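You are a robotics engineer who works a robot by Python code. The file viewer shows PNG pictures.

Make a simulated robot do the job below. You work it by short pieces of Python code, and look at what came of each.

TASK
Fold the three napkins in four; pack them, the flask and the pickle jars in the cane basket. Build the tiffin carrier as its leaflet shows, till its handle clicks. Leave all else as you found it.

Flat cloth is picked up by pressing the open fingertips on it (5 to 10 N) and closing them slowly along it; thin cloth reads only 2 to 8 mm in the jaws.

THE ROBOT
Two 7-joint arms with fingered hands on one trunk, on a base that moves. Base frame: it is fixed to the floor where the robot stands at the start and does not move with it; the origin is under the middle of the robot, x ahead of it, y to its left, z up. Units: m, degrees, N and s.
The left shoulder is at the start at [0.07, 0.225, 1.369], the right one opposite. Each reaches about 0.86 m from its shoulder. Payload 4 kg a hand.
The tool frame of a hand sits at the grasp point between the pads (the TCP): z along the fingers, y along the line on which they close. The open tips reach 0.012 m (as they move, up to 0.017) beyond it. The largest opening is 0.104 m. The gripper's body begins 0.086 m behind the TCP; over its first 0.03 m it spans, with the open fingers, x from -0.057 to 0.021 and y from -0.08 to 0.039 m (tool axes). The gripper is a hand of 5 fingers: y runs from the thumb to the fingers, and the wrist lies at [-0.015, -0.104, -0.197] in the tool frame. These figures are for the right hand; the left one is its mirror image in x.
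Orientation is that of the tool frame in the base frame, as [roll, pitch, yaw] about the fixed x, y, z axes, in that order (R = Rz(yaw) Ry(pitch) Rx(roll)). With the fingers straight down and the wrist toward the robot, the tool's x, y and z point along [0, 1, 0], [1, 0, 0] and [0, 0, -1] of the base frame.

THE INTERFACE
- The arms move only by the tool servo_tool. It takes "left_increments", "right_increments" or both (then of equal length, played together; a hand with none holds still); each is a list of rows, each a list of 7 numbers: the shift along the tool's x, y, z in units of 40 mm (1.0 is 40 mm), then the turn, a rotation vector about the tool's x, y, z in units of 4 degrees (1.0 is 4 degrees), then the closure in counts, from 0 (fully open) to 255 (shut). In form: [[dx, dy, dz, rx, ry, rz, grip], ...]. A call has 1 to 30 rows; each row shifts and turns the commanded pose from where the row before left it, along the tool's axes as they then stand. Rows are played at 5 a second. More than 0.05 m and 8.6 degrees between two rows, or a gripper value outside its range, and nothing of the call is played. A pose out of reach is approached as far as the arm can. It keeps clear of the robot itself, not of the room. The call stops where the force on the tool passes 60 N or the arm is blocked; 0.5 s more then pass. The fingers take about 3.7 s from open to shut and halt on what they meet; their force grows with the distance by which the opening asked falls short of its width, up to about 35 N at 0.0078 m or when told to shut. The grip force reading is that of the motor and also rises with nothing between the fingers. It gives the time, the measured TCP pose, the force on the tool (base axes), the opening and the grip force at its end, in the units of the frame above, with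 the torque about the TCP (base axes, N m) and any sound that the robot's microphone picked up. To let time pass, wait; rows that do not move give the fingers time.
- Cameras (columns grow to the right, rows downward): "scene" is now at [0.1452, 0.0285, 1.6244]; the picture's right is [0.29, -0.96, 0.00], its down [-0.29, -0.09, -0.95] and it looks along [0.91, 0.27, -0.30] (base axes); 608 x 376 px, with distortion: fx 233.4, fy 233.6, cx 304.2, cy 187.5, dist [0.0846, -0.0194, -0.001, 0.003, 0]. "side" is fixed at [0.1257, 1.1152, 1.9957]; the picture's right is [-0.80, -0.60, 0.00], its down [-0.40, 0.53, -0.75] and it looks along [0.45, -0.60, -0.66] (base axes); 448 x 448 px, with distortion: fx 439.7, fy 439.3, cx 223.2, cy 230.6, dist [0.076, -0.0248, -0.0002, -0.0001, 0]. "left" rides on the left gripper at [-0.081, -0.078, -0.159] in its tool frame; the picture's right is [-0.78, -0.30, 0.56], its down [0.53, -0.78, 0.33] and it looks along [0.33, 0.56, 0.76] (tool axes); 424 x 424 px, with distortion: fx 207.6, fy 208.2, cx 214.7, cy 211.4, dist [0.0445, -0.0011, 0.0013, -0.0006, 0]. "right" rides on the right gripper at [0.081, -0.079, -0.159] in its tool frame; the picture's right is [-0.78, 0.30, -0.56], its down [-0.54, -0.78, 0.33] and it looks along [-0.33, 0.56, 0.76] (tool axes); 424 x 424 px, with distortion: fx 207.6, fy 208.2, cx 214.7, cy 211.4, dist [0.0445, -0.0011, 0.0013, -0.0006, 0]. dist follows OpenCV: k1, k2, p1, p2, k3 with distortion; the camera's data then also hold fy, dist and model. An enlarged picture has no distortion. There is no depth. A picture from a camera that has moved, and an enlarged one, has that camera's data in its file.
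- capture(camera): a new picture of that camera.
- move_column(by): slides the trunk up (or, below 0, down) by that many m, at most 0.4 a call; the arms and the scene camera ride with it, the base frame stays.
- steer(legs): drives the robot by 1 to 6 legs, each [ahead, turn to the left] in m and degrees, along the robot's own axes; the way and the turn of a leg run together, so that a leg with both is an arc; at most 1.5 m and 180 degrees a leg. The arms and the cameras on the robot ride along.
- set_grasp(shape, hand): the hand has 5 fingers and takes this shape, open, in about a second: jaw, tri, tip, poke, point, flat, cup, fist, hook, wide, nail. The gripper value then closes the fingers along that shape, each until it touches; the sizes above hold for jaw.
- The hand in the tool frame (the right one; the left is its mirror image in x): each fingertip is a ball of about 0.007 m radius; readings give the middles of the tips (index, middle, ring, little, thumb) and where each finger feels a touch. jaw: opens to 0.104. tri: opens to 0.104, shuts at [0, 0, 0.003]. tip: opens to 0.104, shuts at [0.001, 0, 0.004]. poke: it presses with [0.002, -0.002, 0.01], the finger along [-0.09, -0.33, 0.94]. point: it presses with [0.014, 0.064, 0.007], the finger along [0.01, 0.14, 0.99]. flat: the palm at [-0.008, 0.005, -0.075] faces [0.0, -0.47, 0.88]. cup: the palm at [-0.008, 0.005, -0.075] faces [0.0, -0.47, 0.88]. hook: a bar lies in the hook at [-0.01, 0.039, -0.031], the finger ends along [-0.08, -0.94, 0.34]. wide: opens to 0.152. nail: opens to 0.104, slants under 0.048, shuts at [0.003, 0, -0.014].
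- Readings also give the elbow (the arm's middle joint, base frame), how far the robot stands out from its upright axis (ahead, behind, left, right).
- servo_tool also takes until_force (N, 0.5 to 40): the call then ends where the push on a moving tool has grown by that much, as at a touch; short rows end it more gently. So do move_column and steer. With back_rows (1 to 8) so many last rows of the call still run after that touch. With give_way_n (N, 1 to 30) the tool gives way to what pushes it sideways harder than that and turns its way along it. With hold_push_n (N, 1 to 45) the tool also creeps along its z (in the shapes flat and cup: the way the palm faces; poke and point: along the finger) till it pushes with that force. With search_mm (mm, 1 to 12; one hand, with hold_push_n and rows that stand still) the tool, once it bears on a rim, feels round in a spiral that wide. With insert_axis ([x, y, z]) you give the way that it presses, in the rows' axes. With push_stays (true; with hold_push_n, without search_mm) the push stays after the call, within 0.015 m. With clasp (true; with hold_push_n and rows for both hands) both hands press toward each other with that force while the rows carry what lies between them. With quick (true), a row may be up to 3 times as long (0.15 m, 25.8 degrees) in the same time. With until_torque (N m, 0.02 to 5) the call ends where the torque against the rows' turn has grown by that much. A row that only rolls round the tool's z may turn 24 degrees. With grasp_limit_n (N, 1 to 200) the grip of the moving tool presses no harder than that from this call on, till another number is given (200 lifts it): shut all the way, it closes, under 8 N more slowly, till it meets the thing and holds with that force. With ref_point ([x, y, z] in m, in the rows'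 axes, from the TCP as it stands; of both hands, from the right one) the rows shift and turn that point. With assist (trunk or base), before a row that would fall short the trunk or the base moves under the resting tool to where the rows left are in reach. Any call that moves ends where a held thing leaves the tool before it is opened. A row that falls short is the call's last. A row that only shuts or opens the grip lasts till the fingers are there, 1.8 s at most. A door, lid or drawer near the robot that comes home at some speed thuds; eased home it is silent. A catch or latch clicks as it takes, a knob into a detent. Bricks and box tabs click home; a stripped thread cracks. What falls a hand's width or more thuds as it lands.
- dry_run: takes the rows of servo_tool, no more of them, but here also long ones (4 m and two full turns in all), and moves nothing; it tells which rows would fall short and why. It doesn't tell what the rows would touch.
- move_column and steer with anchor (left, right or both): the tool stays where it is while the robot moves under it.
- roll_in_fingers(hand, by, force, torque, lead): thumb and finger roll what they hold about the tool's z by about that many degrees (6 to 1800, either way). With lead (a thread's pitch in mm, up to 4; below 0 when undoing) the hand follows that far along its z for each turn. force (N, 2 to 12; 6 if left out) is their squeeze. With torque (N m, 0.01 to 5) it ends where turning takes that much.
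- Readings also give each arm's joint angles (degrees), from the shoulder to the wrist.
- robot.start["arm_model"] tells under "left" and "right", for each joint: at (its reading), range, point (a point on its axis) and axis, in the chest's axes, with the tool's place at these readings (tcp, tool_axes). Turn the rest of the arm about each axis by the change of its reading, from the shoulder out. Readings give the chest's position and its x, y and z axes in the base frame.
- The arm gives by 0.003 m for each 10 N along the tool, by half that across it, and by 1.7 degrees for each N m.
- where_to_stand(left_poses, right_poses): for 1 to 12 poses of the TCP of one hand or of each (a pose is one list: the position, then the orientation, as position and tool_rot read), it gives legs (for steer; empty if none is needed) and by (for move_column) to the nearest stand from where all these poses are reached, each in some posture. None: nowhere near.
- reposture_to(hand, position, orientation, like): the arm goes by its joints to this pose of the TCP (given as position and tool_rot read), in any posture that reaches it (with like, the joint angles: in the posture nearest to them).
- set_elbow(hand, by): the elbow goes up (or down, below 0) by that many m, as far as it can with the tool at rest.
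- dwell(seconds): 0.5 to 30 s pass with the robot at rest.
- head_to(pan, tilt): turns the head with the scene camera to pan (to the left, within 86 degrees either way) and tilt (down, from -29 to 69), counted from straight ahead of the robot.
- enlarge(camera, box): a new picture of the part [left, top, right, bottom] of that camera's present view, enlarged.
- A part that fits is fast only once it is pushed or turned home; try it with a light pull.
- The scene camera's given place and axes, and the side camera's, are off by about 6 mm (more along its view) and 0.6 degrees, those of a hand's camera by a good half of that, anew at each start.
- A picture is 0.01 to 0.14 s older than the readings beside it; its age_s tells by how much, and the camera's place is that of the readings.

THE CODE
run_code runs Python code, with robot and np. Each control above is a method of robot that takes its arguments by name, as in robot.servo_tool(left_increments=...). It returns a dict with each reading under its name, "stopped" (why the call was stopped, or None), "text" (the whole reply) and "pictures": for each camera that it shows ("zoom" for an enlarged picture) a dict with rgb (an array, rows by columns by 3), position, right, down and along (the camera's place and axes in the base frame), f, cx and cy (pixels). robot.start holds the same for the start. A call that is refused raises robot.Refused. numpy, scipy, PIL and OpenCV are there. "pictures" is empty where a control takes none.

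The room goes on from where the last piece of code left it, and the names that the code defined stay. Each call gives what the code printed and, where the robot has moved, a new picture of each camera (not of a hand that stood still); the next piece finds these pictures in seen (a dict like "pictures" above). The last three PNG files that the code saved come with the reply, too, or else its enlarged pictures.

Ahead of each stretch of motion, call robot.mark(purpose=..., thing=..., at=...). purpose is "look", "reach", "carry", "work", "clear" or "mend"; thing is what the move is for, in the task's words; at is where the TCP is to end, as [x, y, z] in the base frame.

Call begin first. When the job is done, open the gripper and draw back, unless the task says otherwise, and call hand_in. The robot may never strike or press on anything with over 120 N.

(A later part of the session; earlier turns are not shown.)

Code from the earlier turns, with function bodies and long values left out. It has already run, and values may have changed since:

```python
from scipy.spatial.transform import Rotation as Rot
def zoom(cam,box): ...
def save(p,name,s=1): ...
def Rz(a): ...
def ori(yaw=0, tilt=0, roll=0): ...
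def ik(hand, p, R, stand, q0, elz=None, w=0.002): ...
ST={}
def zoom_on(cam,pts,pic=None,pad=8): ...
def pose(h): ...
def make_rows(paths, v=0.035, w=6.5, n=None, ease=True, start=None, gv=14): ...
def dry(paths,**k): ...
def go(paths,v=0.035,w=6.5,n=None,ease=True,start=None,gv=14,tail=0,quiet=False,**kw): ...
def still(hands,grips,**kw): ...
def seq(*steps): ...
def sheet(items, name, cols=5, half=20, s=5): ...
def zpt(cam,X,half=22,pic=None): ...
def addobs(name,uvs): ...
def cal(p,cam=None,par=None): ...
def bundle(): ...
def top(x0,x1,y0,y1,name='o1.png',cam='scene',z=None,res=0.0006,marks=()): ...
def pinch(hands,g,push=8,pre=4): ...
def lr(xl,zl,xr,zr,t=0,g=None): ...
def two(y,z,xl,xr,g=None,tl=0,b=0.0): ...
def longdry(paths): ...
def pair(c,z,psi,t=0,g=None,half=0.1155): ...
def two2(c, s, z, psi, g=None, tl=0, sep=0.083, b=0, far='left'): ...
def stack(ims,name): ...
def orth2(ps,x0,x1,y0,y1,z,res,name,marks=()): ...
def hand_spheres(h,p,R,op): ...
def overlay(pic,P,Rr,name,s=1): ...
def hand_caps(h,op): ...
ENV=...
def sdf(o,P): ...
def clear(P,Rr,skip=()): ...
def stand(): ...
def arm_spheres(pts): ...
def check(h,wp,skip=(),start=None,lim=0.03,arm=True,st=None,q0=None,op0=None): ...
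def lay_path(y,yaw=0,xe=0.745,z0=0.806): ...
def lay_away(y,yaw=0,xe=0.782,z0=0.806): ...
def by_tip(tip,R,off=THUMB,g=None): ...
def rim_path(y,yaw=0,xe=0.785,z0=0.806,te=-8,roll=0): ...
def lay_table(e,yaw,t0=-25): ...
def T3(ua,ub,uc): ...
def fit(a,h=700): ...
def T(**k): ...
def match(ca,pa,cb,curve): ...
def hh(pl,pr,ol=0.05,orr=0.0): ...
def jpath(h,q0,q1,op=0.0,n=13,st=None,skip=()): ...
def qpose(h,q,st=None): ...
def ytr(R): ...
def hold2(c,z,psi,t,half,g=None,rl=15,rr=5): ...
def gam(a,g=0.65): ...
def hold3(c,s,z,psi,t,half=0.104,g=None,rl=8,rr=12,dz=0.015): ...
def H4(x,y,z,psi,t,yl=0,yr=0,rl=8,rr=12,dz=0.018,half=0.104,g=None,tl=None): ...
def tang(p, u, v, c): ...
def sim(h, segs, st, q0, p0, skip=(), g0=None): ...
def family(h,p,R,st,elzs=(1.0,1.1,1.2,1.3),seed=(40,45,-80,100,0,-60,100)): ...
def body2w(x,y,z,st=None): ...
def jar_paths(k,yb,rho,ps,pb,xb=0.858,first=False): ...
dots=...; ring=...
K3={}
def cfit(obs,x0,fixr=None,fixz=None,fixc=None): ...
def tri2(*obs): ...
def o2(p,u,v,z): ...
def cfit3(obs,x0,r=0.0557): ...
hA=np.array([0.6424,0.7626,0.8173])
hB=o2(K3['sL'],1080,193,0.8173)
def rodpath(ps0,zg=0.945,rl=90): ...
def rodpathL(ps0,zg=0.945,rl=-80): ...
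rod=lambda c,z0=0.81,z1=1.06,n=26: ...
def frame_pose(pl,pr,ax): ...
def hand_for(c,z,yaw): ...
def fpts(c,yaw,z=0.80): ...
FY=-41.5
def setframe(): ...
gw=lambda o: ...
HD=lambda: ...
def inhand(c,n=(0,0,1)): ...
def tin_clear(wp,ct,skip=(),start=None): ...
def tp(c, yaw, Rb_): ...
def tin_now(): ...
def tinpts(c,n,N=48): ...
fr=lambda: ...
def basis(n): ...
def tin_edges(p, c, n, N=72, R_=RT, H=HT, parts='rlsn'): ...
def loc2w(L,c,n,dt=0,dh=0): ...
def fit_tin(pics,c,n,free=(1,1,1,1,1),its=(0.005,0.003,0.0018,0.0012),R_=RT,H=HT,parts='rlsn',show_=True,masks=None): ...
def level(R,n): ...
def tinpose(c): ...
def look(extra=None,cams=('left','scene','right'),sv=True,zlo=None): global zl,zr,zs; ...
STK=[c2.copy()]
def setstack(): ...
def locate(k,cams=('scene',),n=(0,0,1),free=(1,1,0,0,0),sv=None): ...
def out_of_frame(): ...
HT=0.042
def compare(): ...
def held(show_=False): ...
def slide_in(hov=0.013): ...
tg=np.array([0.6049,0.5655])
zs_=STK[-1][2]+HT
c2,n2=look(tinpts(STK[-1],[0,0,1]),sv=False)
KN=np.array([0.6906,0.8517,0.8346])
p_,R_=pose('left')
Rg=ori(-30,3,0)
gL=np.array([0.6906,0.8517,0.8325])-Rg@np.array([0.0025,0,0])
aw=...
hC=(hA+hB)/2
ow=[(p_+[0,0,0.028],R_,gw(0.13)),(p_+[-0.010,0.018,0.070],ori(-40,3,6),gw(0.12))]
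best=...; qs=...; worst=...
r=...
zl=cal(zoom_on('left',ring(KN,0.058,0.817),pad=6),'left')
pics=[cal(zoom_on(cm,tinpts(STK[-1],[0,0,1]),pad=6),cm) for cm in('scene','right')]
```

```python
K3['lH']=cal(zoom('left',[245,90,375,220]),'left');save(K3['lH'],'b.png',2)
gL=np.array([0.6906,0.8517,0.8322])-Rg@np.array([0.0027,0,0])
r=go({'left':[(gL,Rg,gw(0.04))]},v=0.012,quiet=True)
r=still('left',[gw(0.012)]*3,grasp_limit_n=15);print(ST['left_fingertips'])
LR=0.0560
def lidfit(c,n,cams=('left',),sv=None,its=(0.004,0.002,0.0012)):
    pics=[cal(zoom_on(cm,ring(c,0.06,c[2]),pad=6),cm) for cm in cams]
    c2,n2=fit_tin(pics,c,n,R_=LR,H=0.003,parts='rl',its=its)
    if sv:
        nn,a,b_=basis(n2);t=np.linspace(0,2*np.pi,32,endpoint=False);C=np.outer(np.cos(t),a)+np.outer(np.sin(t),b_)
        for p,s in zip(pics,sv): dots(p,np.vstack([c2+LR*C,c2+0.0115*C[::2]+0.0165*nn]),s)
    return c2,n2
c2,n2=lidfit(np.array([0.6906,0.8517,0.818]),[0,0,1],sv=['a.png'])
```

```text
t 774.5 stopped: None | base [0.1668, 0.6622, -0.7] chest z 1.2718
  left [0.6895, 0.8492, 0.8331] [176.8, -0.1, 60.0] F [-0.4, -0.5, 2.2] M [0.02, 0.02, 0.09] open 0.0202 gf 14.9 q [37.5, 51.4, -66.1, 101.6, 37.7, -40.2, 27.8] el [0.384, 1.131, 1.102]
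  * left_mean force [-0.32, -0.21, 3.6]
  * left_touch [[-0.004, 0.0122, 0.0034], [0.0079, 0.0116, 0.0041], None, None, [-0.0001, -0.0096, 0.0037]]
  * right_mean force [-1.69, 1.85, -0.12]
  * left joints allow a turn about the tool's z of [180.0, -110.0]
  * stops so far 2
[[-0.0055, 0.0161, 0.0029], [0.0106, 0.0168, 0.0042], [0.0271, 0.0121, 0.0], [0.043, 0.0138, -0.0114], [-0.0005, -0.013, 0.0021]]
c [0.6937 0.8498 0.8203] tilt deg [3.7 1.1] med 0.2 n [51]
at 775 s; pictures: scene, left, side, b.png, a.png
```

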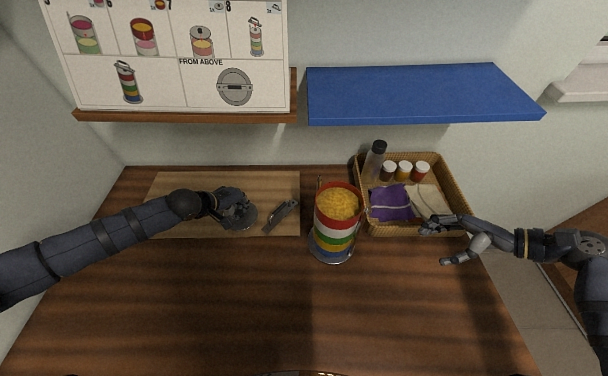

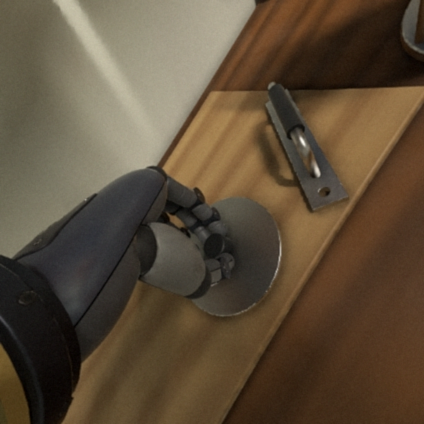

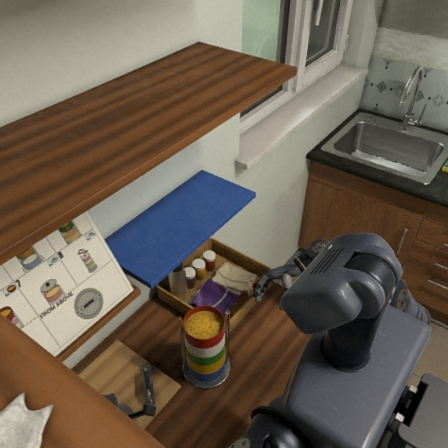

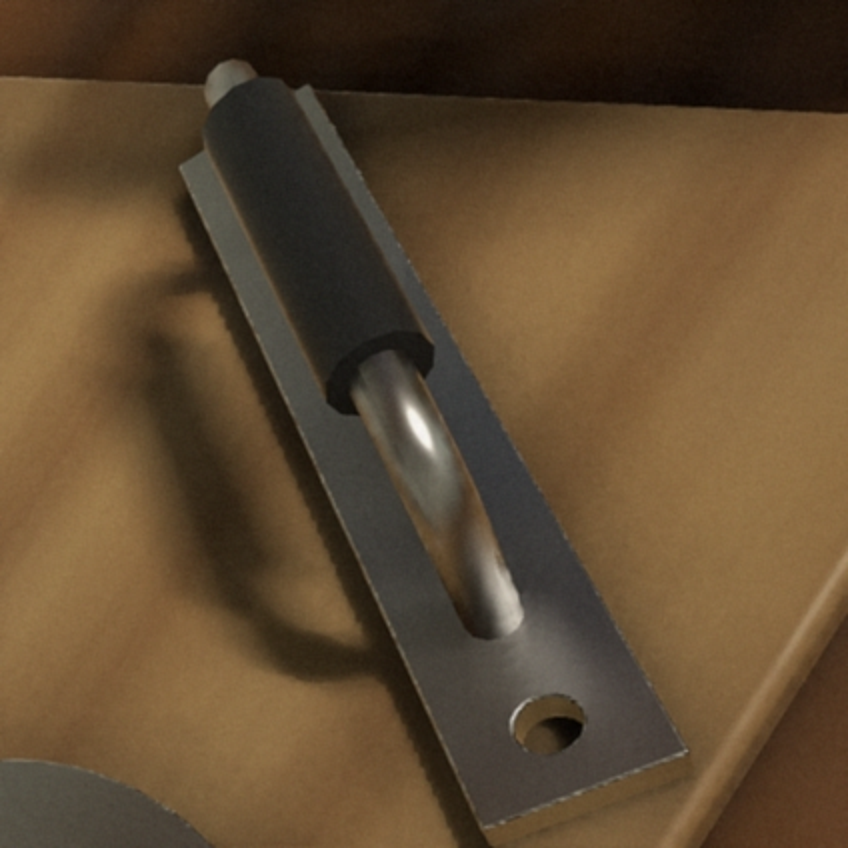

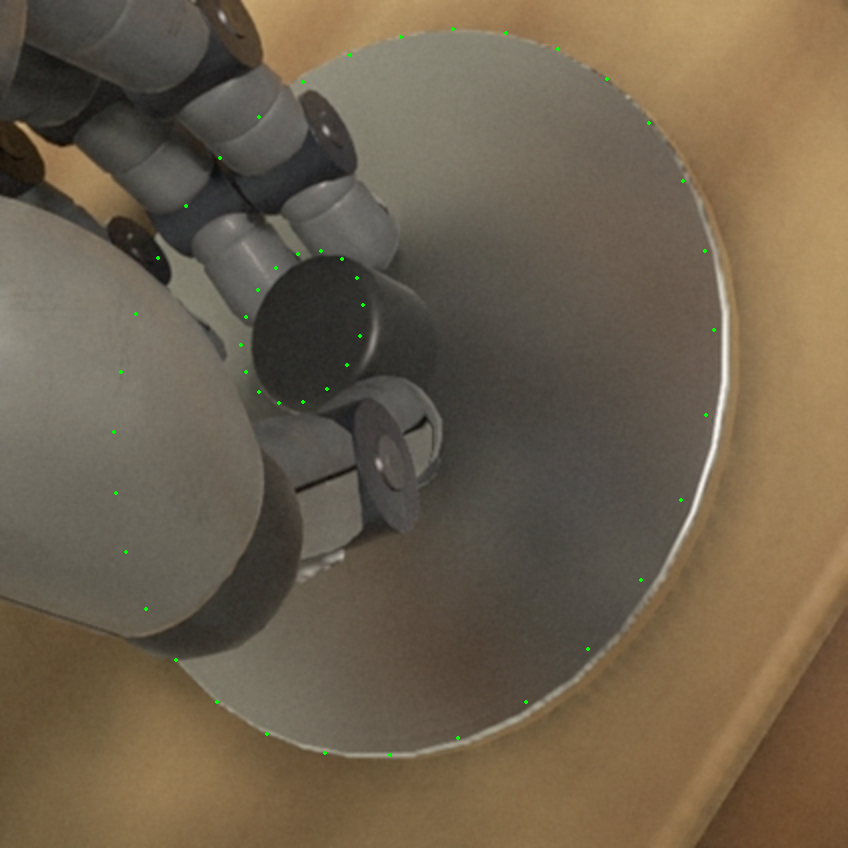

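```python
c2,n2=fit_tin([cal(zoom_on('left',ring(KN,0.06,0.818),pad=6),'left')],np.array([0.6915,0.8512,0.8178]),[0,0,1],free=(1,1,0,0,0),R_=LR,H=0.003,parts='rl',its=(0.002,0.001))
ct,nt=inhand(c2);print(ct);ENV.pop('lid');ENV.pop('knob');RH=pose('left')[1]
S=STK[-1]=np.array([0.6055,0.5654,1.0251])
cw=[tinpose(c2+[-0.003,-0.002,0.02]),tinpose([0.645,0.80,0.92]),tinpose([0.603,0.71,1.06]),tinpose([0.603,0.63,1.084]),tinpose([S[0],S[1]+0.004,1.078]),tinpose([S[0],S[1],1.052]),tinpose([S[0],S[1],1.043])]
def disc_clear(wp):
    p,R=pose('left');rows,_=make_rows({'left':wp},start={'left':(p,R)},v=0.01);best={}
    for rw in rows['left']:
        p=p+R@np.array(rw[:3])*0.04;R=R@Rot.from_rotvec(np.radians(np.array(rw[3:6])*4)).as_matrix();c=p+R@ct
        P=np.vstack([ring(c,LR,c[2],64),ring(c,LR,c[2]-0.003,64)]+[ring(c,r_,c[2]-0.008,48) for r_ in(0.052,0.045,0.035,0.025,0.015)])
        for k,v in clear(P,0,('board','table')).items():
            if v<best.get(k,(9,))[0]: best[k]=(round(v,4),c.round(3).tolist())
    print('lid',{k:v for k,v in best.items() if v[0]<0.02})
disc_clear(cw);check('left',cw,op0=0.023,lim=0.04)
ok='every row' in dry({'left':cw},v=0.04)['text']
robot.mark(purpose='carry',thing='lid onto the red tin',at=tinpose(S+[0,0,0.003])[0].tolist())
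if ok:
    r=go({'left':cw[:1]},v=0.012,quiet=True);print(ST['left_touch'])
    r=go({'left':cw[1:5]},v=0.028)
    c_,n_=tin_now();print(c_)
    c2,n2=lidfit(c_,n_,('left','right','scene'),sv=['a.png','b.png','c.png'])
```

```text
c [0.6936 0.8504 0.8178] tilt deg [0. 0.] med 0.27 n [23]
[0.003  0.0021 0.0154]
lid {'rodL': (0.002, [0.606, 0.565, 1.054]), 'rodR': (0.0042, [0.606, 0.565, 1.054]), 'hd0': (0.0199, [0.666, 0.825, 0.885]), 'stack': (0.0099, [0.606, 0.565, 1.043])}
{'table': (0.031, [0.688, 0.848, 0.844]), 'rodL': (0.012, [0.601, 0.564, 1.058]), 'board': (0.02, [0.688, 0.848, 0.844]), 'stack': (0.021, [0.601, 0.564, 1.058])} ik miss 0.0 q [ 65.  10. -71. 117.  35. -95.  60.]
15 rows: every row is in reach
left fingertips at the last pose, as now bent (base frame): [[0.615, 0.551, 1.055], [0.624, 0.565, 1.055], [0.628, 0.582, 1.058], [0.637, 0.595, 1.07], [0.592, 0.571, 1.055]]
[[-0.0033, 0.0117, 0.0032], [0.0092, 0.0119, 0.0032], None, None, [0.0, -0.0103, 0.003]]
t 779.8 stopped: None | base [0.1668, 0.6622, -0.7] chest z 1.2721
  left [0.6028, 0.567, 1.0934] [177.2, 0.0, 60.1] F [1.1, 2.1, -0.3] M [-0.34, 0.36, -0.11] open 0.0183 gf 15.3 q [71.3, 10.4, -70.7, 116.9, 42.0, -96.1, 62.7] el [0.553, 0.924, 1.173]
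  * left_touch [[-0.0041, 0.0116, 0.003], [0.0084, 0.0123, 0.0022], None, None, [-0.0004, -0.0098, 0.003]]
  * left joints allow a turn about the tool's z of [220.0, -110.0]
  * stops so far 2
[0.6068 0.5682 1.0781]
c [0.6071 0.5676 1.0781] tilt deg [2.6 0.7] med 0.28 n [42, 24, 57]
at 780 s; pictures: scene, left, side, a.png, b.png, c.png
```

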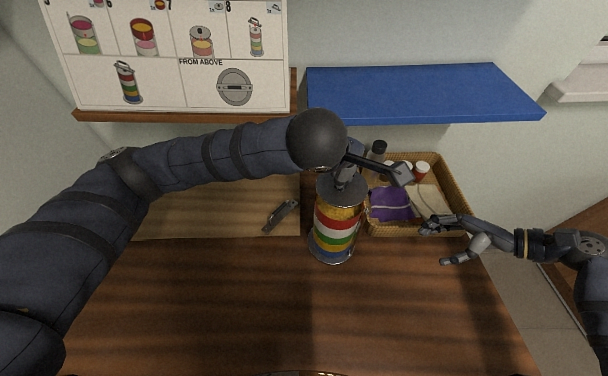

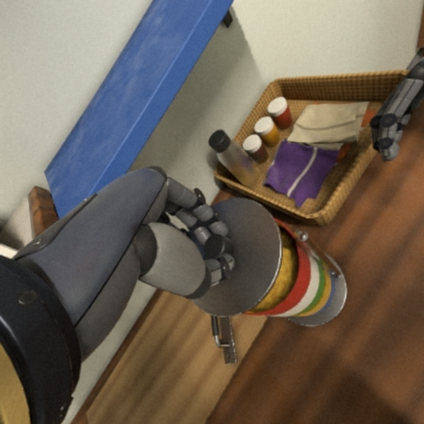

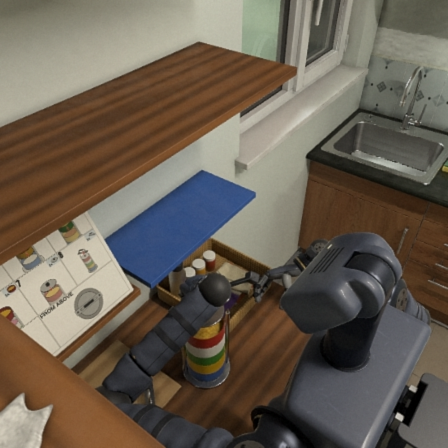

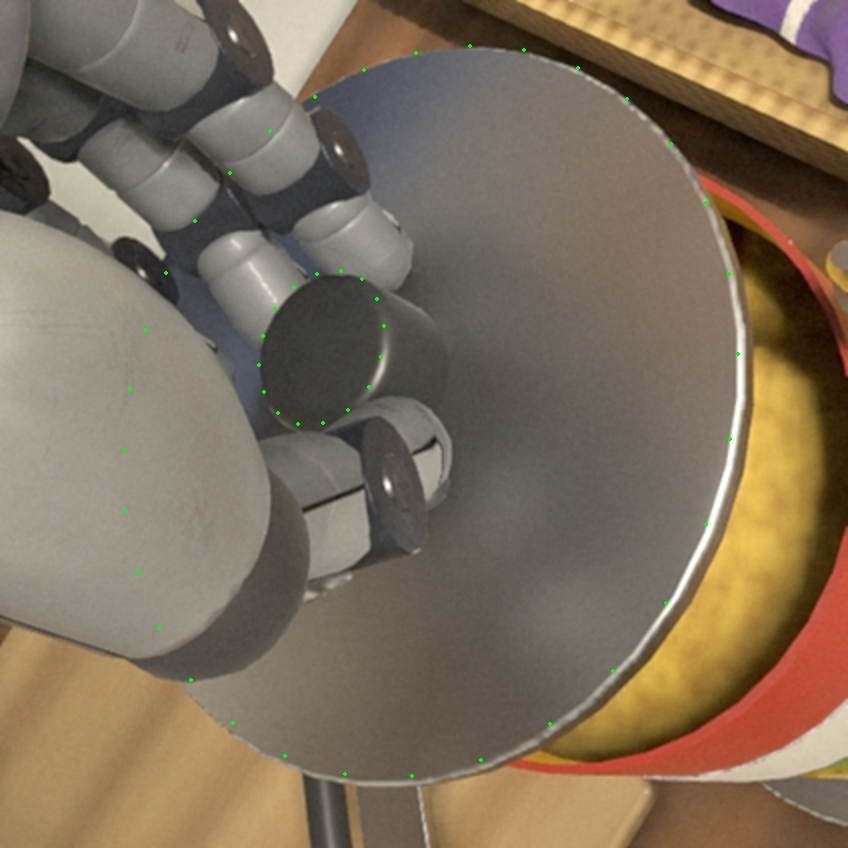

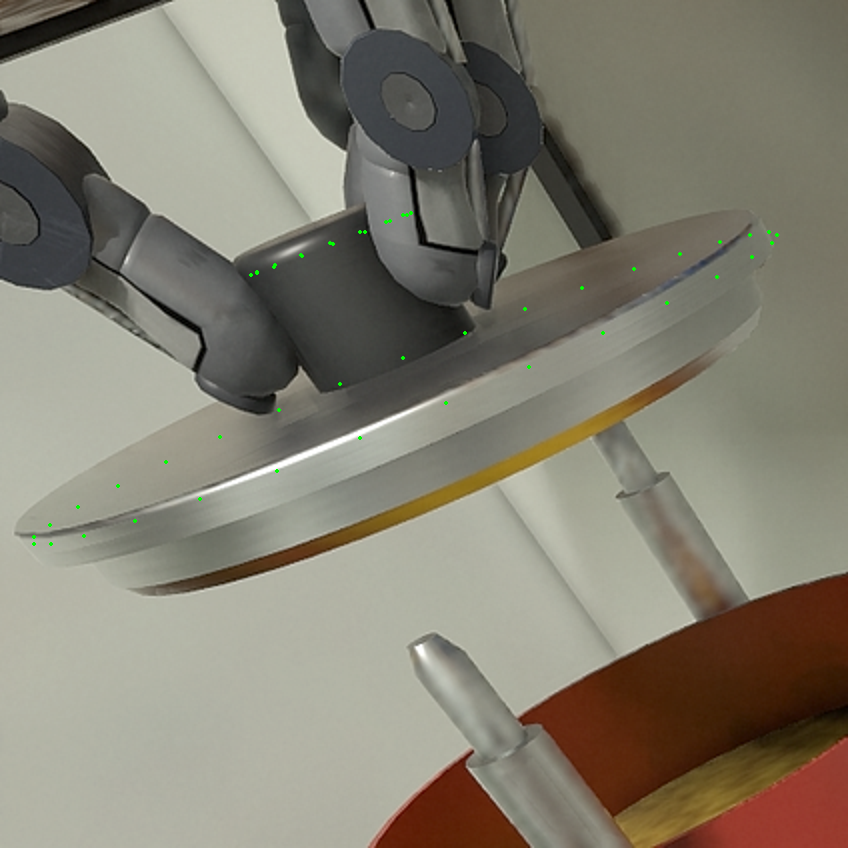

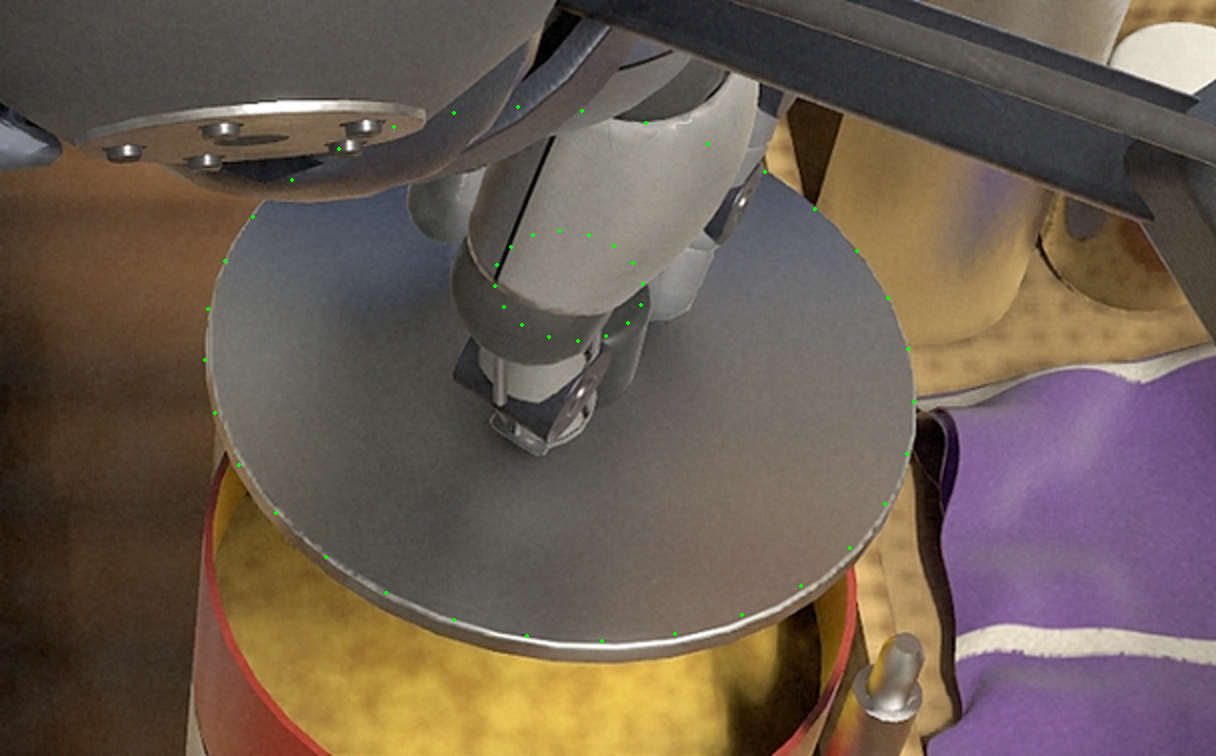

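```python
zl,zr,zs=[cal(zoom_on(cm,ring(c_,0.06,c_[2]),pad=6),cm) for cm in('left','right','scene')]
x=cfit3([(zl,[(320,93),(470,47),(600,82),(690,175),(740,350),(715,510),(630,660),(500,758),(380,782),(260,750),(190,685)],0),
 (zs,[(250,222),(212,340),(250,470),(400,597),(600,645),(780,600),(890,500),(914,400),(850,240)],0),
 (zr,[(16,528),(215,405),(600,243),(720,210),(752,221),(660,297),(520,366),(330,447),(150,512),(60,533)],0)],[0.606,0.567,1.08,0,0],r=0.0558)
```

```text
[ 0.6062  0.5675  1.0805  0.0175 -0.0167] tilt 1.4 dir -44.0 rms 0.87
at 780 s; pictures: 1350_zoom.png, 1352_zoom.png, 1354_zoom.png
```

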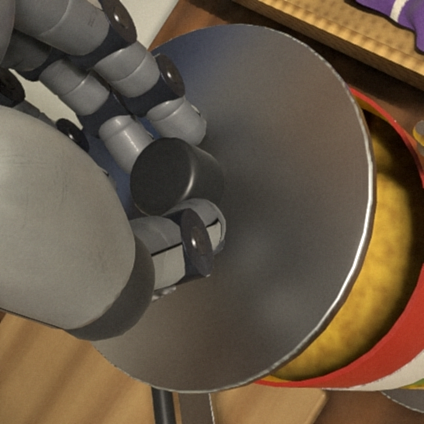

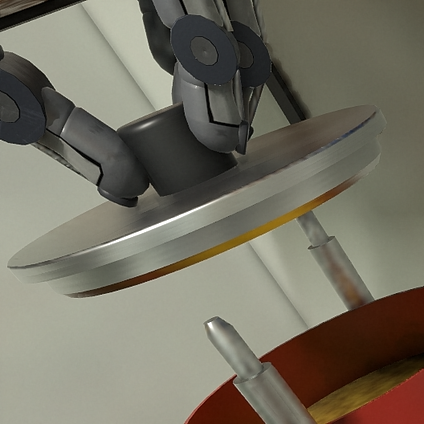

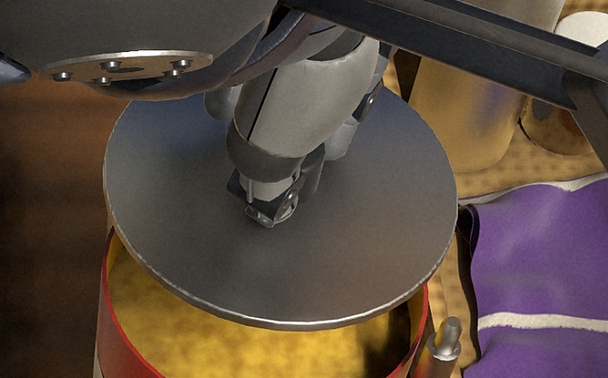

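```python
c2=x[:3].copy();n2=np.array([x[3],x[4],1]);n2/=np.linalg.norm(n2)
ct,nt=inhand(c2,n2);RH=level(pose('left')[1],n2)
tg=np.array([0.6054,0.5651])
wp=[tinpose(np.r_[tg,1.068]),tinpose(np.r_[tg,1.0385])]
check('left',wp+[tinpose(np.r_[tg,1.028])],op0=0.023)
r=go({'left':wp},v=0.011)
c_,n_=tin_now();print(c_)
zl,zr,zs=[cal(zoom_on(cm,np.vstack([ring(c_,0.06,c_[2]),ring(c_,0.06,1.0)]),pad=6),cm) for cm in('left','right','scene')]
for p,s in((zl,'a.png'),(zr,'b.png'),(zs,'c.png')): dots(p,np.vstack([ring(c_,0.0558,c_[2],32),ring(S,0.0557,S[2],32)]),s)
```

```text
{'rodL': (0.008, [0.602, 0.565, 1.041]), 'stack': (0.003, [0.602, 0.565, 1.041])} ik miss 0.0 q [ 66.  12. -76. 117.  34. -90.  64.]
t 781.4 stopped: None | base [0.1668, 0.6622, -0.7] chest z 1.2721
  left [0.6021, 0.5652, 1.0512] [176.0, 0.4, 60.2] F [0.3, 0.8, -0.1] M [-0.16, 0.16, 0.08] open 0.0182 gf 14.9 q [66.7, 12.0, -75.1, 117.5, 35.2, -91.7, 63.8] el [0.543, 0.932, 1.147]
  * left_touch [[-0.0036, 0.0108, 0.0033], [0.0093, 0.0111, 0.0028], None, None, [-0.0003, -0.0102, 0.0028]]
  * left joints allow a turn about the tool's z of [220.0, -100.0]
  * stops so far 2
[0.6057 0.5655 1.0383]
at 781 s; pictures: scene, left, side, a.png, b.png, c.png
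```

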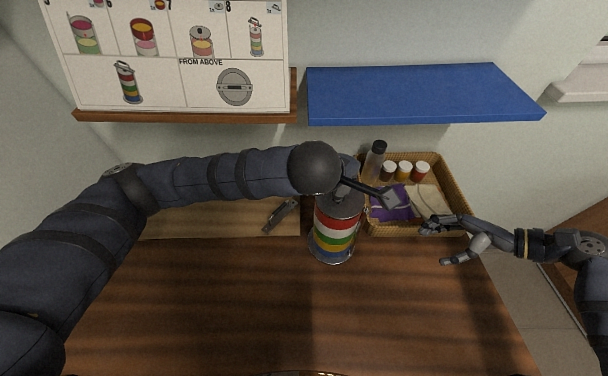

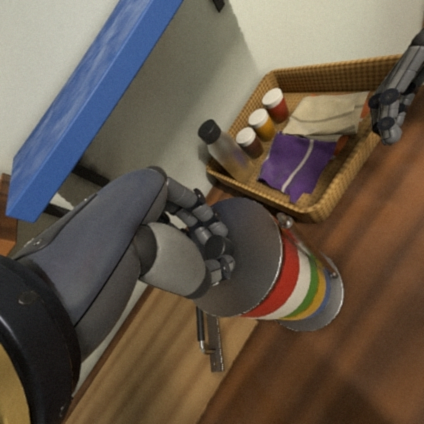

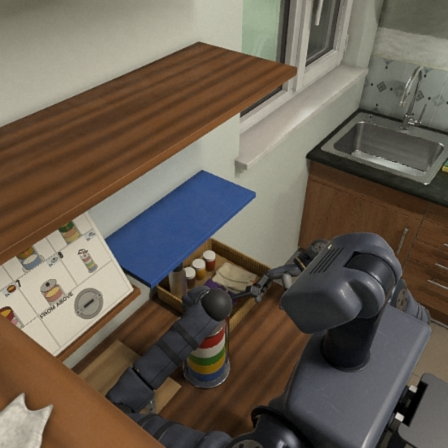

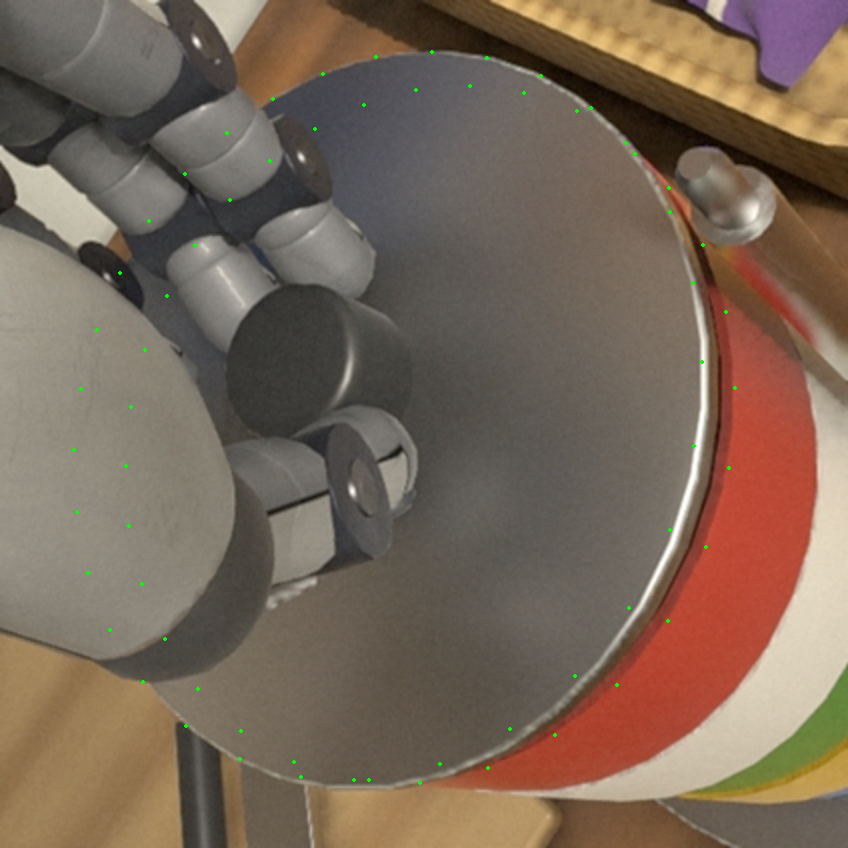

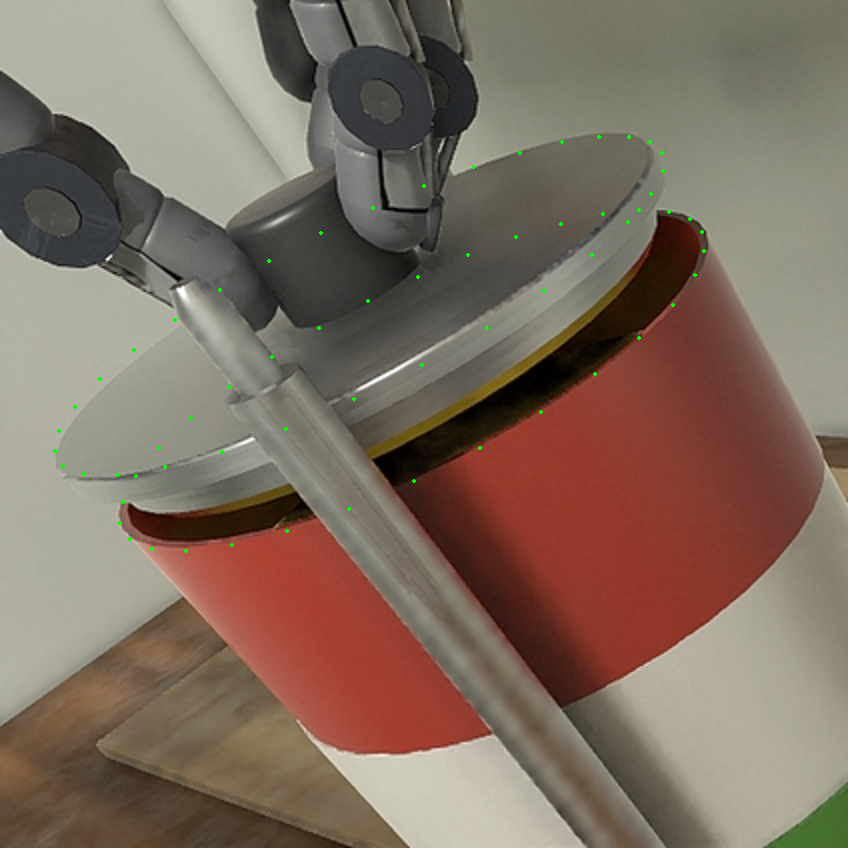

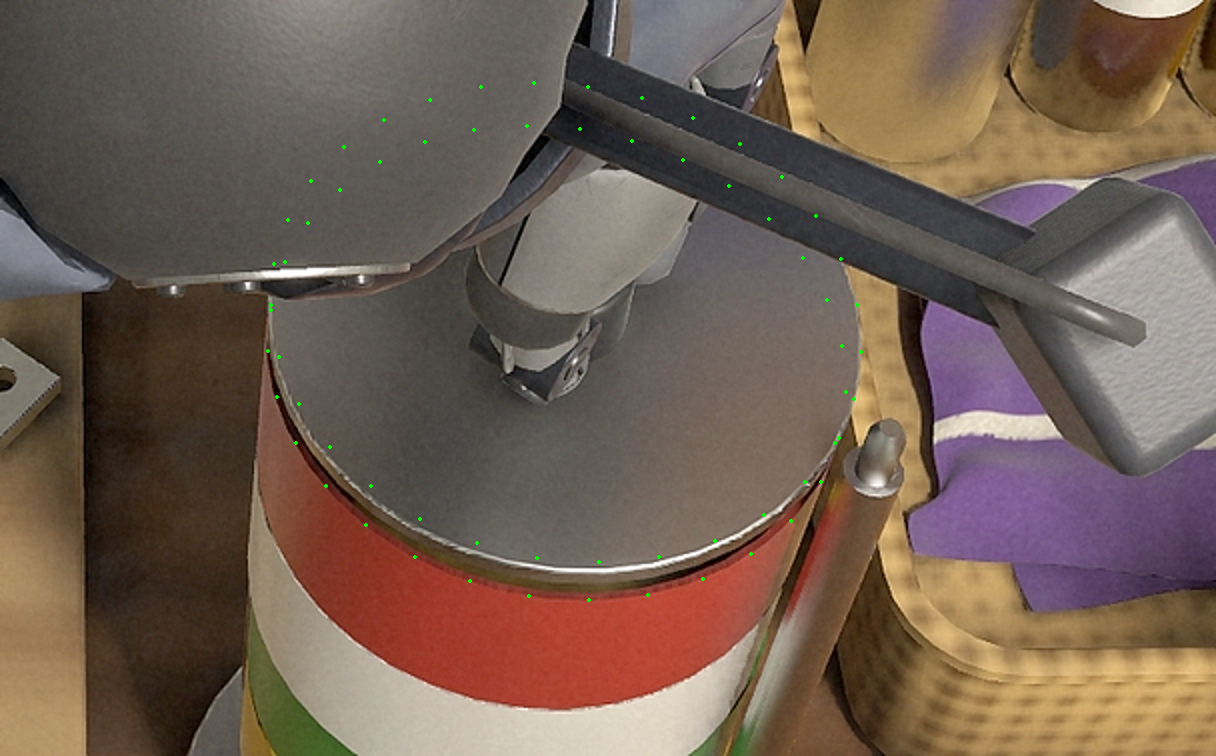

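```python
tg=np.array([0.6058,0.5658]);RH=pose('left')[1]
r=go({'left':[tinpose(np.r_[tg,1.034]),tinpose(np.r_[tg,1.0245])]},v=0.003,ease=False,until_force=6)
c_,n_=tin_now();print(c_)
zl,zr,zs=[cal(zoom_on(cm,np.vstack([ring(c_,0.06,c_[2]+0.02),ring(c_,0.06,1.0)]),pad=6),cm) for cm in('left','right','scene')]
for p,s in((zl,'a.png'),(zr,'b.png'),(zs,'c.png')): save(p,s,2)
```

```text
t 783.2 stopped: stopped in row 5 (left hand): the force on the tool changed by as much as was asked; the commanded pose now lies on the row's line, as far along as the tool got | base [0.1669, 0.6622, -0.7] chest z 1.2721
  left [0.6018, 0.5647, 1.0417] [176.1, 0.4, 60.2] F [-0.2, 0.5, 1.4] M [0.04, 0.16, 0.05] open 0.0183 gf 15.4 q [65.7, 12.2, -75.9, 117.2, 34.0, -90.8, 63.7] el [0.54, 0.933, 1.142]
  * left_touch [[-0.0042, 0.0112, 0.0023], [0.0081, 0.0098, 0.0027], None, None, [0.0002, -0.0104, 0.0035]]
  * left joints allow a turn about the tool's z of [220.0, -100.0]
  * stops so far 2
  * stopped in row 5 (left hand) the force on the tool changed by as much as was asked; the commanded pose now lies on the row's line, as far along as the tool got
[0.6054 0.565  1.0288]
at 783 s; pictures: scene, left, side, a.png, b.png, c.png
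```

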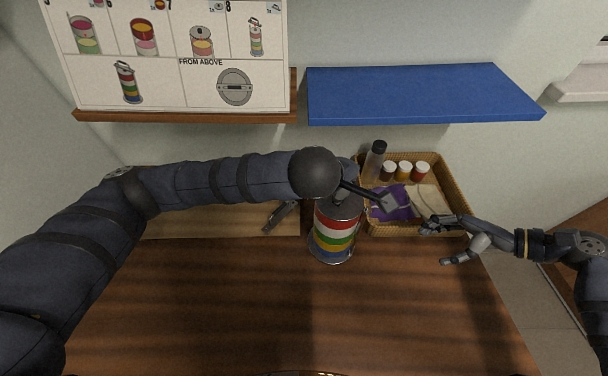

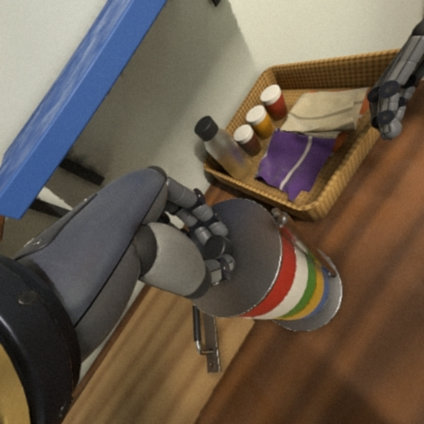

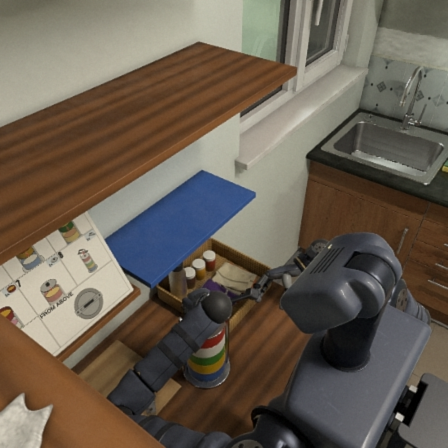

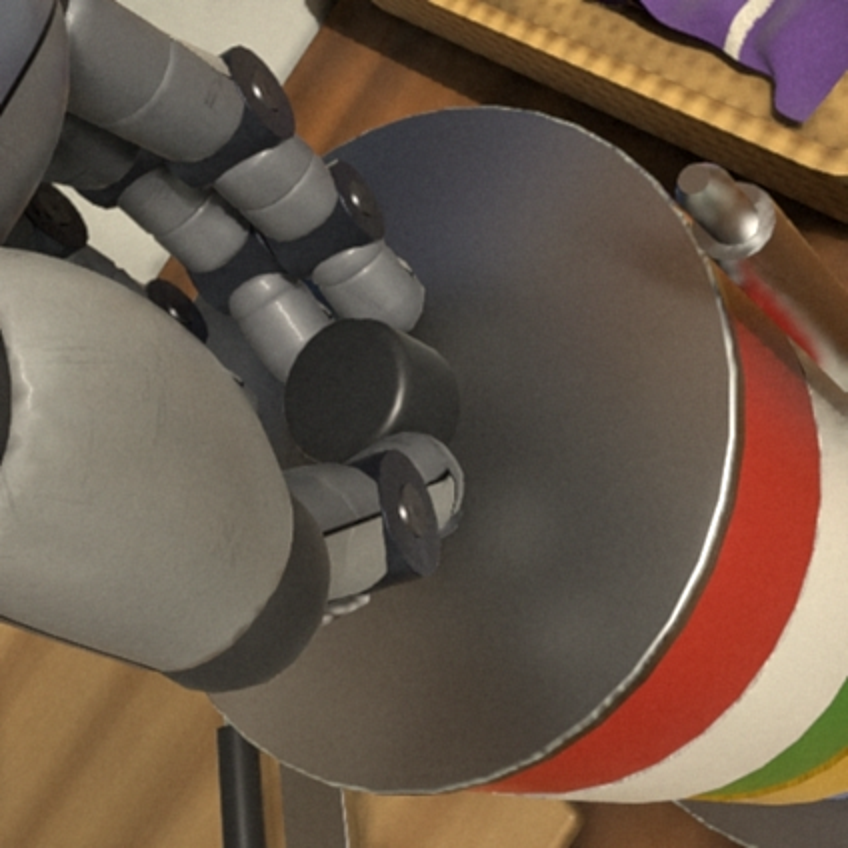

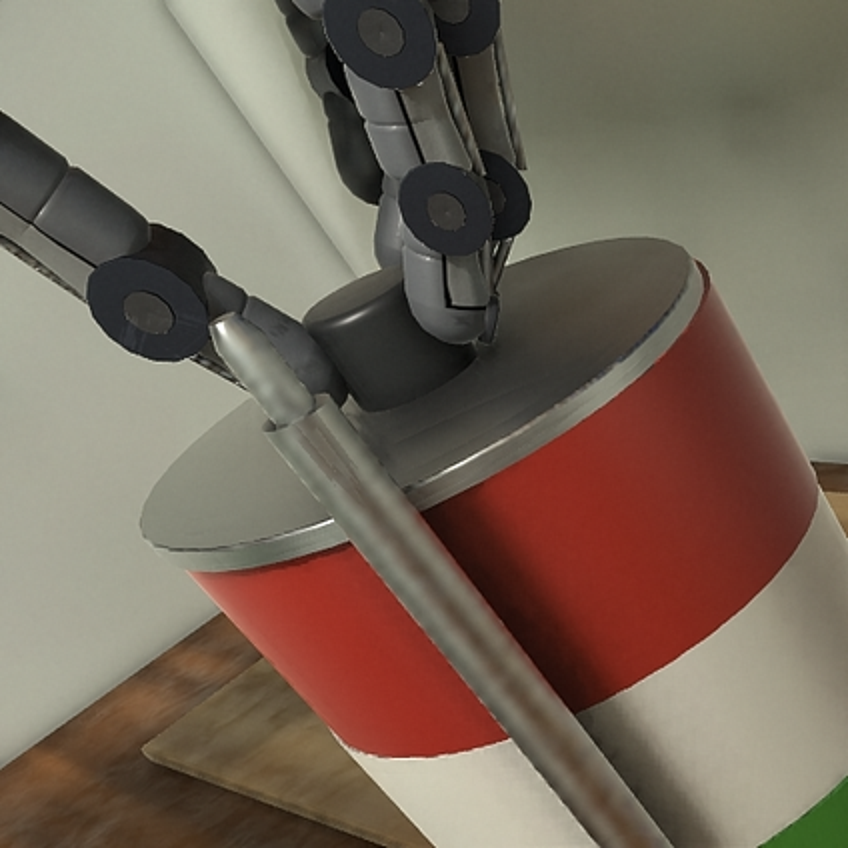

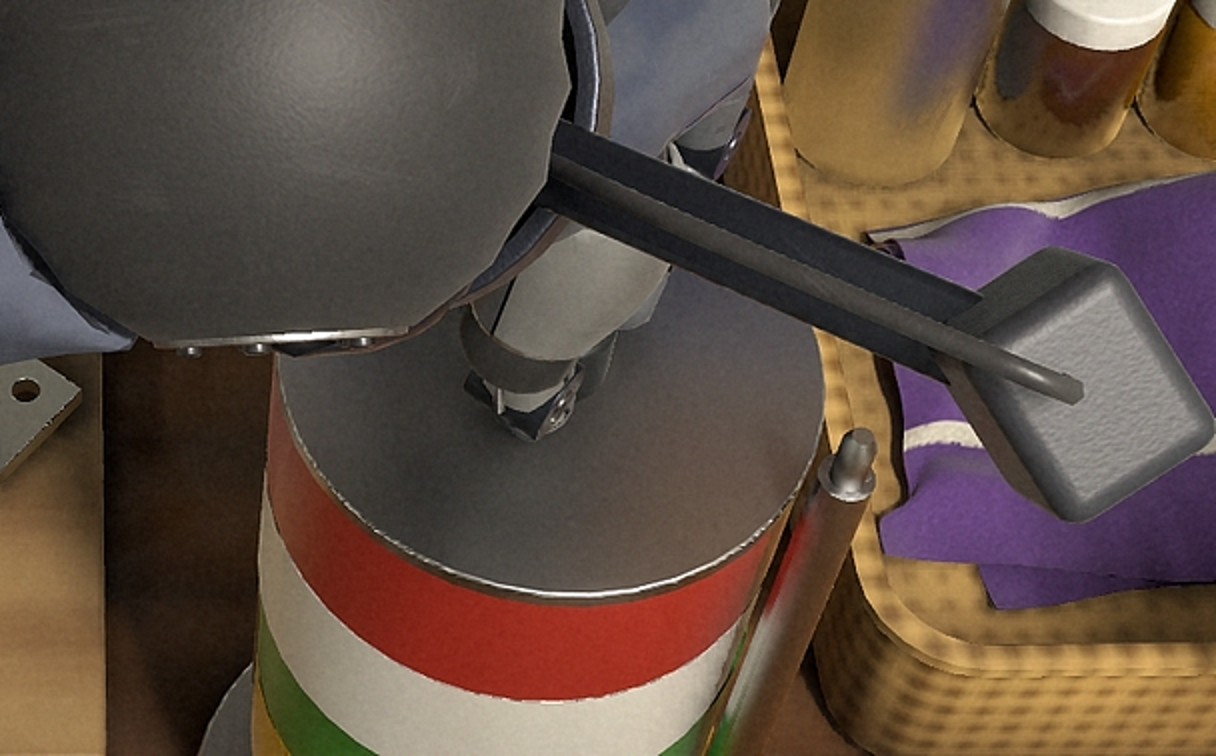

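```python
robot.mark(purpose='clear',thing='lid',at=(pose('left')[0]+[0,0,0.05]).tolist())
r=still('left',[gw(0.03),gw(0.045)],grasp_limit_n=200)
ENV['stack']=('c',[0.605,0.565],0.056,0.8,1.029);ENV['knob']=('c',[0.605,0.565],0.012,1.0,1.046)
H_=K3['lH']
a1=tri2((K3['sL'],(717,553)),(K3['lL'],(528,423)),(H_,(548,723)))
k1=tri2((K3['sL'],(724,617)),(K3['lL'],(591,435)),(H_,(687,750)));k2=tri2((K3['sL'],(646,555)),(K3['lL'],(484,476)),(H_,(481,828)))
k3=tri2((K3['sL'],(1146,194)),(K3['lL'],(501,60)),(H_,(309,85)));k4=tri2((K3['sL'],(1068,141)),(H_,(180,168)))
g1=tri2((K3['sL'],(812,365)),(K3['lL'],(453,213)),(H_,(381,373)))
print(np.linalg.norm(k1-k2),np.linalg.norm(k1-k3),np.linalg.norm(k2-k4),(k1+k2+k3+k4)/4,np.degrees(np.arctan2(*((k1+k2)-(k3+k4))[1::-1])))
d_=np.linalg.norm(g1-H_['position']);print('grip d',np.hypot(435-327,350-398)/2/H_['f']*((g1-H_['position'])@H_['along']),'hole d',np.linalg.norm(o2(H_,509,728,a1[2])-o2(H_,588,717,a1[2])),'thick',o2(H_,687,750,k1[2]),tang(H_,690/2,776/2,k1[:2]))
```

```text
t 785.3 stopped: None | base [0.1669, 0.6622, -0.7] chest z 1.2722
  left [0.6018, 0.5656, 1.0431] [176.0, 0.4, 60.2] F [0.7, 0.4, 4.4] M [-0.01, 0.25, -0.07] open 0.0489 gf 0.0 q [65.7, 12.3, -75.7, 117.3, 34.2, -90.9, 63.7] el [0.54, 0.934, 1.143]
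  * left_mean force [0.13, 0.21, 2.28]
  * left_touch [None, None, None, None, [-0.0038, -0.0385, 0.0116]]
  * right_mean force [-1.87, 0.52, 0.32]
  * left joints allow a turn about the tool's z of [220.0, -100.0]
  * stops so far 2
[0.6424 0.7626 0.8176] [np.float64(0.1), np.float64(0.1), np.float64(0.0)]
[0.6261 0.7596 0.8172] [np.float64(0.4), np.float64(0.5), np.float64(0.0)]
[0.6425 0.779  0.817 ] [np.float64(0.1), np.float64(0.2), np.float64(0.2)]
[0.7403 0.6647 0.8171] [np.float64(0.4), np.float64(0.3), np.float64(0.1)]
[0.7567 0.6844 0.8171] [np.float64(0.2), np.float64(0.2)]
[0.6699 0.7393 0.8549] [np.float64(0.4), np.float64(0.2), np.float64(0.2)]
0.025363872252911562 0.14849456004443082 0.14827831839024583 [0.6914 0.7219 0.8171] 140.31745611524576
grip d 0.01515065079629256 hole d 0.009476141290296553 thick [0.6262 0.7596 0.8172] (0.0004, 0.8087)
at 785 s; pictures: scene, left, side
```

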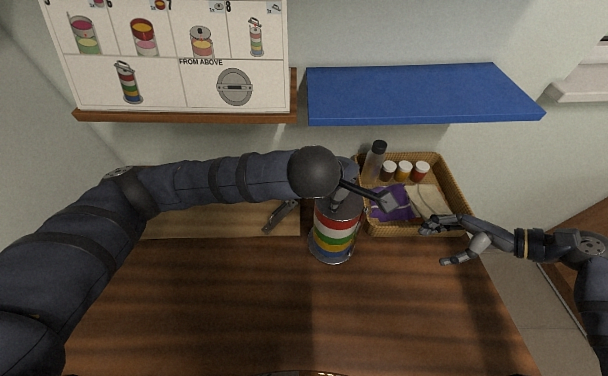

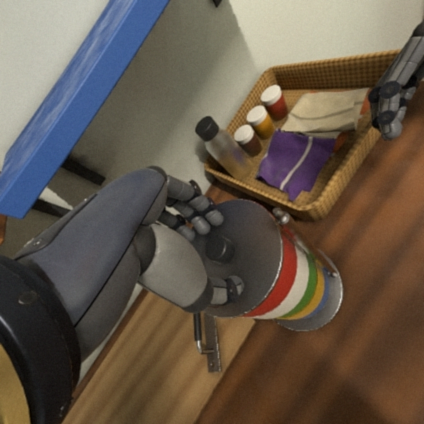

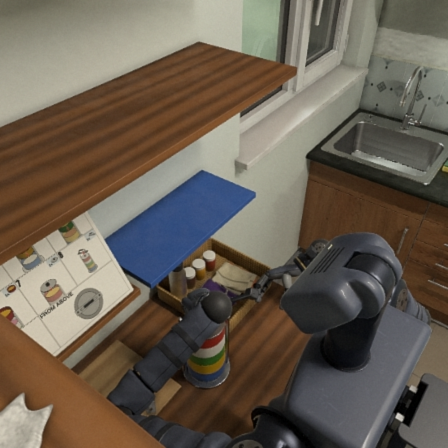

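```python
HC=np.array([0.6916,0.7219,0.8549]);PS=-129.6;TL=10
Rg=ori(PS,TL,0);CH=np.array([0.004,0,0.003]);gH=HC-Rg@CH
p_,R_=pose('left');o4=gw(0.045)
ow=[(p_+[0,0,0.03],R_,o4)]
aw=[(np.array([0.595,0.60,1.092]),ori(-38,6,0),o4),(np.array([0.585,0.70,1.06]),ori(-60,TL,0),o4),(np.array([0.60,0.755,0.96]),ori(-95,TL,0),o4),(np.array([0.66,0.742,0.893]),ori(-124,TL,0),o4),(gH+[0,0,0.022],Rg,gw(0.042))]
hds=tuple('hd%d'%i for i in range(7))
RP=ori(FY,TL,0);PC=np.array([0.6052,0.5643])
def hp(c,R): return (np.array(c,float)-R@CH,R)
cw=[hp(HC+[-0.002,0.002,0.018],Rg),hp([0.655,0.748,0.893],ori(-124,TL,0)),hp([0.595,0.76,0.97],ori(-95,TL,0)),hp([0.58,0.735,1.08],ori(-65,TL,0)),hp([0.59,0.65,1.122],ori(-48,TL,0)),hp(np.r_[PC,1.118],RP)]
best,worst,qs,pp,q=sim('left',[(ow,0.045,('stack','knob'))]+[([w],0.045,()) for w in aw[:-1]]+[(aw[-1:]+[(gH,Rg)],0.042,hds)]+[([w],0.015,hds) for w in cw]+[([hp(np.r_[PC,1.088],RP)],0.015,hds)],stand(),ST['left_joint angles'],pose('left'))
print({k:v for k,v in best.items() if v[0]<0.04},worst);print(np.array(qs))
def handle_pts(Rh,ch):
    # Rh columns: along the bar, across, up; ch: middle of the grip's axis
    L=[[a,b_,z] for a in np.linspace(-0.074,0.074,31) for b_ in(-0.0127,0,0.0127) for z in(-0.0378,-0.0453)]+[[s*0.046,0,z] for s in(-1,1) for z in np.linspace(-0.035,0,6)]
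    return ch+np.array(L)@Rh.T
def handle_clear(wp,Hrel,crel,start=None,skip=()):
    p,R=start or pose('left');rows,_=make_rows({'left':wp},start={'left':(p,R)},v=0.01);best={}
    for rw in rows['left']:
        p=p+R@np.array(rw[:3])*0.04;R=R@Rot.from_rotvec(np.radians(np.array(rw[3:6])*4)).as_matrix()
        for k,v in clear(handle_pts(R@Hrel,p+R@crel),0,hds+skip).items():
            if v<best.get(k,(9,))[0]: best[k]=(round(v,4),p.round(3).tolist())
    print('handle',{k:v for k,v in best.items() if v[0]<0.025})
Hrel=Rg.T@Rz(PS+90);handle_clear(cw,Hrel,CH,start=(gH,Rg))
check('left',ow+aw,op0=0.045,lim=0.04)
d=dry({'left':ow+aw+[(gH,Rg)]},v=0.05,w=8)
```

```text
{'leafshelf': (0.011, [0.63, 0.75, 0.93]), 'leaflet': (0.035, [0.63, 0.75, 0.93]), 'rodL': (0.012, [0.6, 0.57, 1.05]), 'board': (0.031, [0.69, 0.72, 0.86]), 'hd0': (0.019, [0.66, 0.74, 0.89]), 'hd1': (0.019, [0.66, 0.74, 0.89]), 'hd2': (0.025, [0.66, 0.74, 0.89]), 'hd3': (0.035, [0.66, 0.74, 0.89]), 'hd4': (0.038, [0.66, 0.74, 0.89]), 'arm:leafshelf': (0.011, [0.63, 0.75, 0.93]), 'arm:leaflet': (0.034, [0.63, 0.75, 0.93]), 'stack': (0.033, [0.6, 0.57, 1.08]), 'knob': (0.024, [0.6, 0.57, 1.08])} 8.948429390591405e-06
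[[  69.   11.  -73.  118.   38.  -94.   63.]
 [  69.   20.  -69.  125.   43.  -89.   55.]
 [  60.   48.  -65.  132.   61.  -60.   21.]
 [  52.   50.  -65.  108.  101.  -58.  -52.]
 [  57.   28.  -69.   69.  109.  -83.  -92.]
 [  59.   16.  -71.   48.  108.  -88. -106.]
 [  60.   18.  -70.   52.  108.  -88. -103.]
 [  56.   30.  -68.   72.  109.  -83.  -91.]
 [  52.   52.  -64.  110.  102.  -59.  -51.]
 [  61.   55.  -59.  133.   75.  -58.    9.]
 [  70.   33.  -63.  132.   54.  -79.   44.]
 [  73.   15.  -69.  121.   43.  -86.   54.]
 [  69.   16.  -72.  121.   39.  -83.   54.]]
handle {'table': (0.0135, [0.689, 0.725, 0.862]), 'rodL': (0.0117, [0.602, 0.562, 1.121]), 'rodR': (0.0117, [0.602, 0.562, 1.121]), 'board': (0.0025, [0.689, 0.725, 0.862])}
{'leafshelf': (0.019, [0.628, 0.75, 0.918]), 'rodL': (0.012, [0.602, 0.566, 1.055]), 'hd0': (0.019, [0.662, 0.741, 0.892]), 'hd1': (0.018, [0.662, 0.741, 0.892]), 'hd2': (0.015, [0.68, 0.731, 0.883]), 'hd3': (0.014, [0.689, 0.725, 0.88]), 'hd4': (0.02, [0.689, 0.725, 0.88]), 'hd5': (0.023, [0.689, 0.725, 0.88]), 'hd6': (0.029, [0.689, 0.725, 0.88]), 'stack': (0.013, [0.602, 0.566, 1.055]), 'knob': (0.01, [0.602, 0.566, 1.055]), 'arm:leafshelf': (0.019, [0.628, 0.75, 0.918])} ik miss 0.0 q [  60.   18.  -69.   52.  108.  -89. -102.]
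16 rows: every row is in reach
left fingertips at the last pose, as now bent (base frame): [[0.667, 0.706, 0.857], [0.68, 0.695, 0.857], [0.693, 0.684, 0.861], [0.704, 0.675, 0.875], [0.712, 0.751, 0.847]]
at 785 s; pictures: scene, side
```

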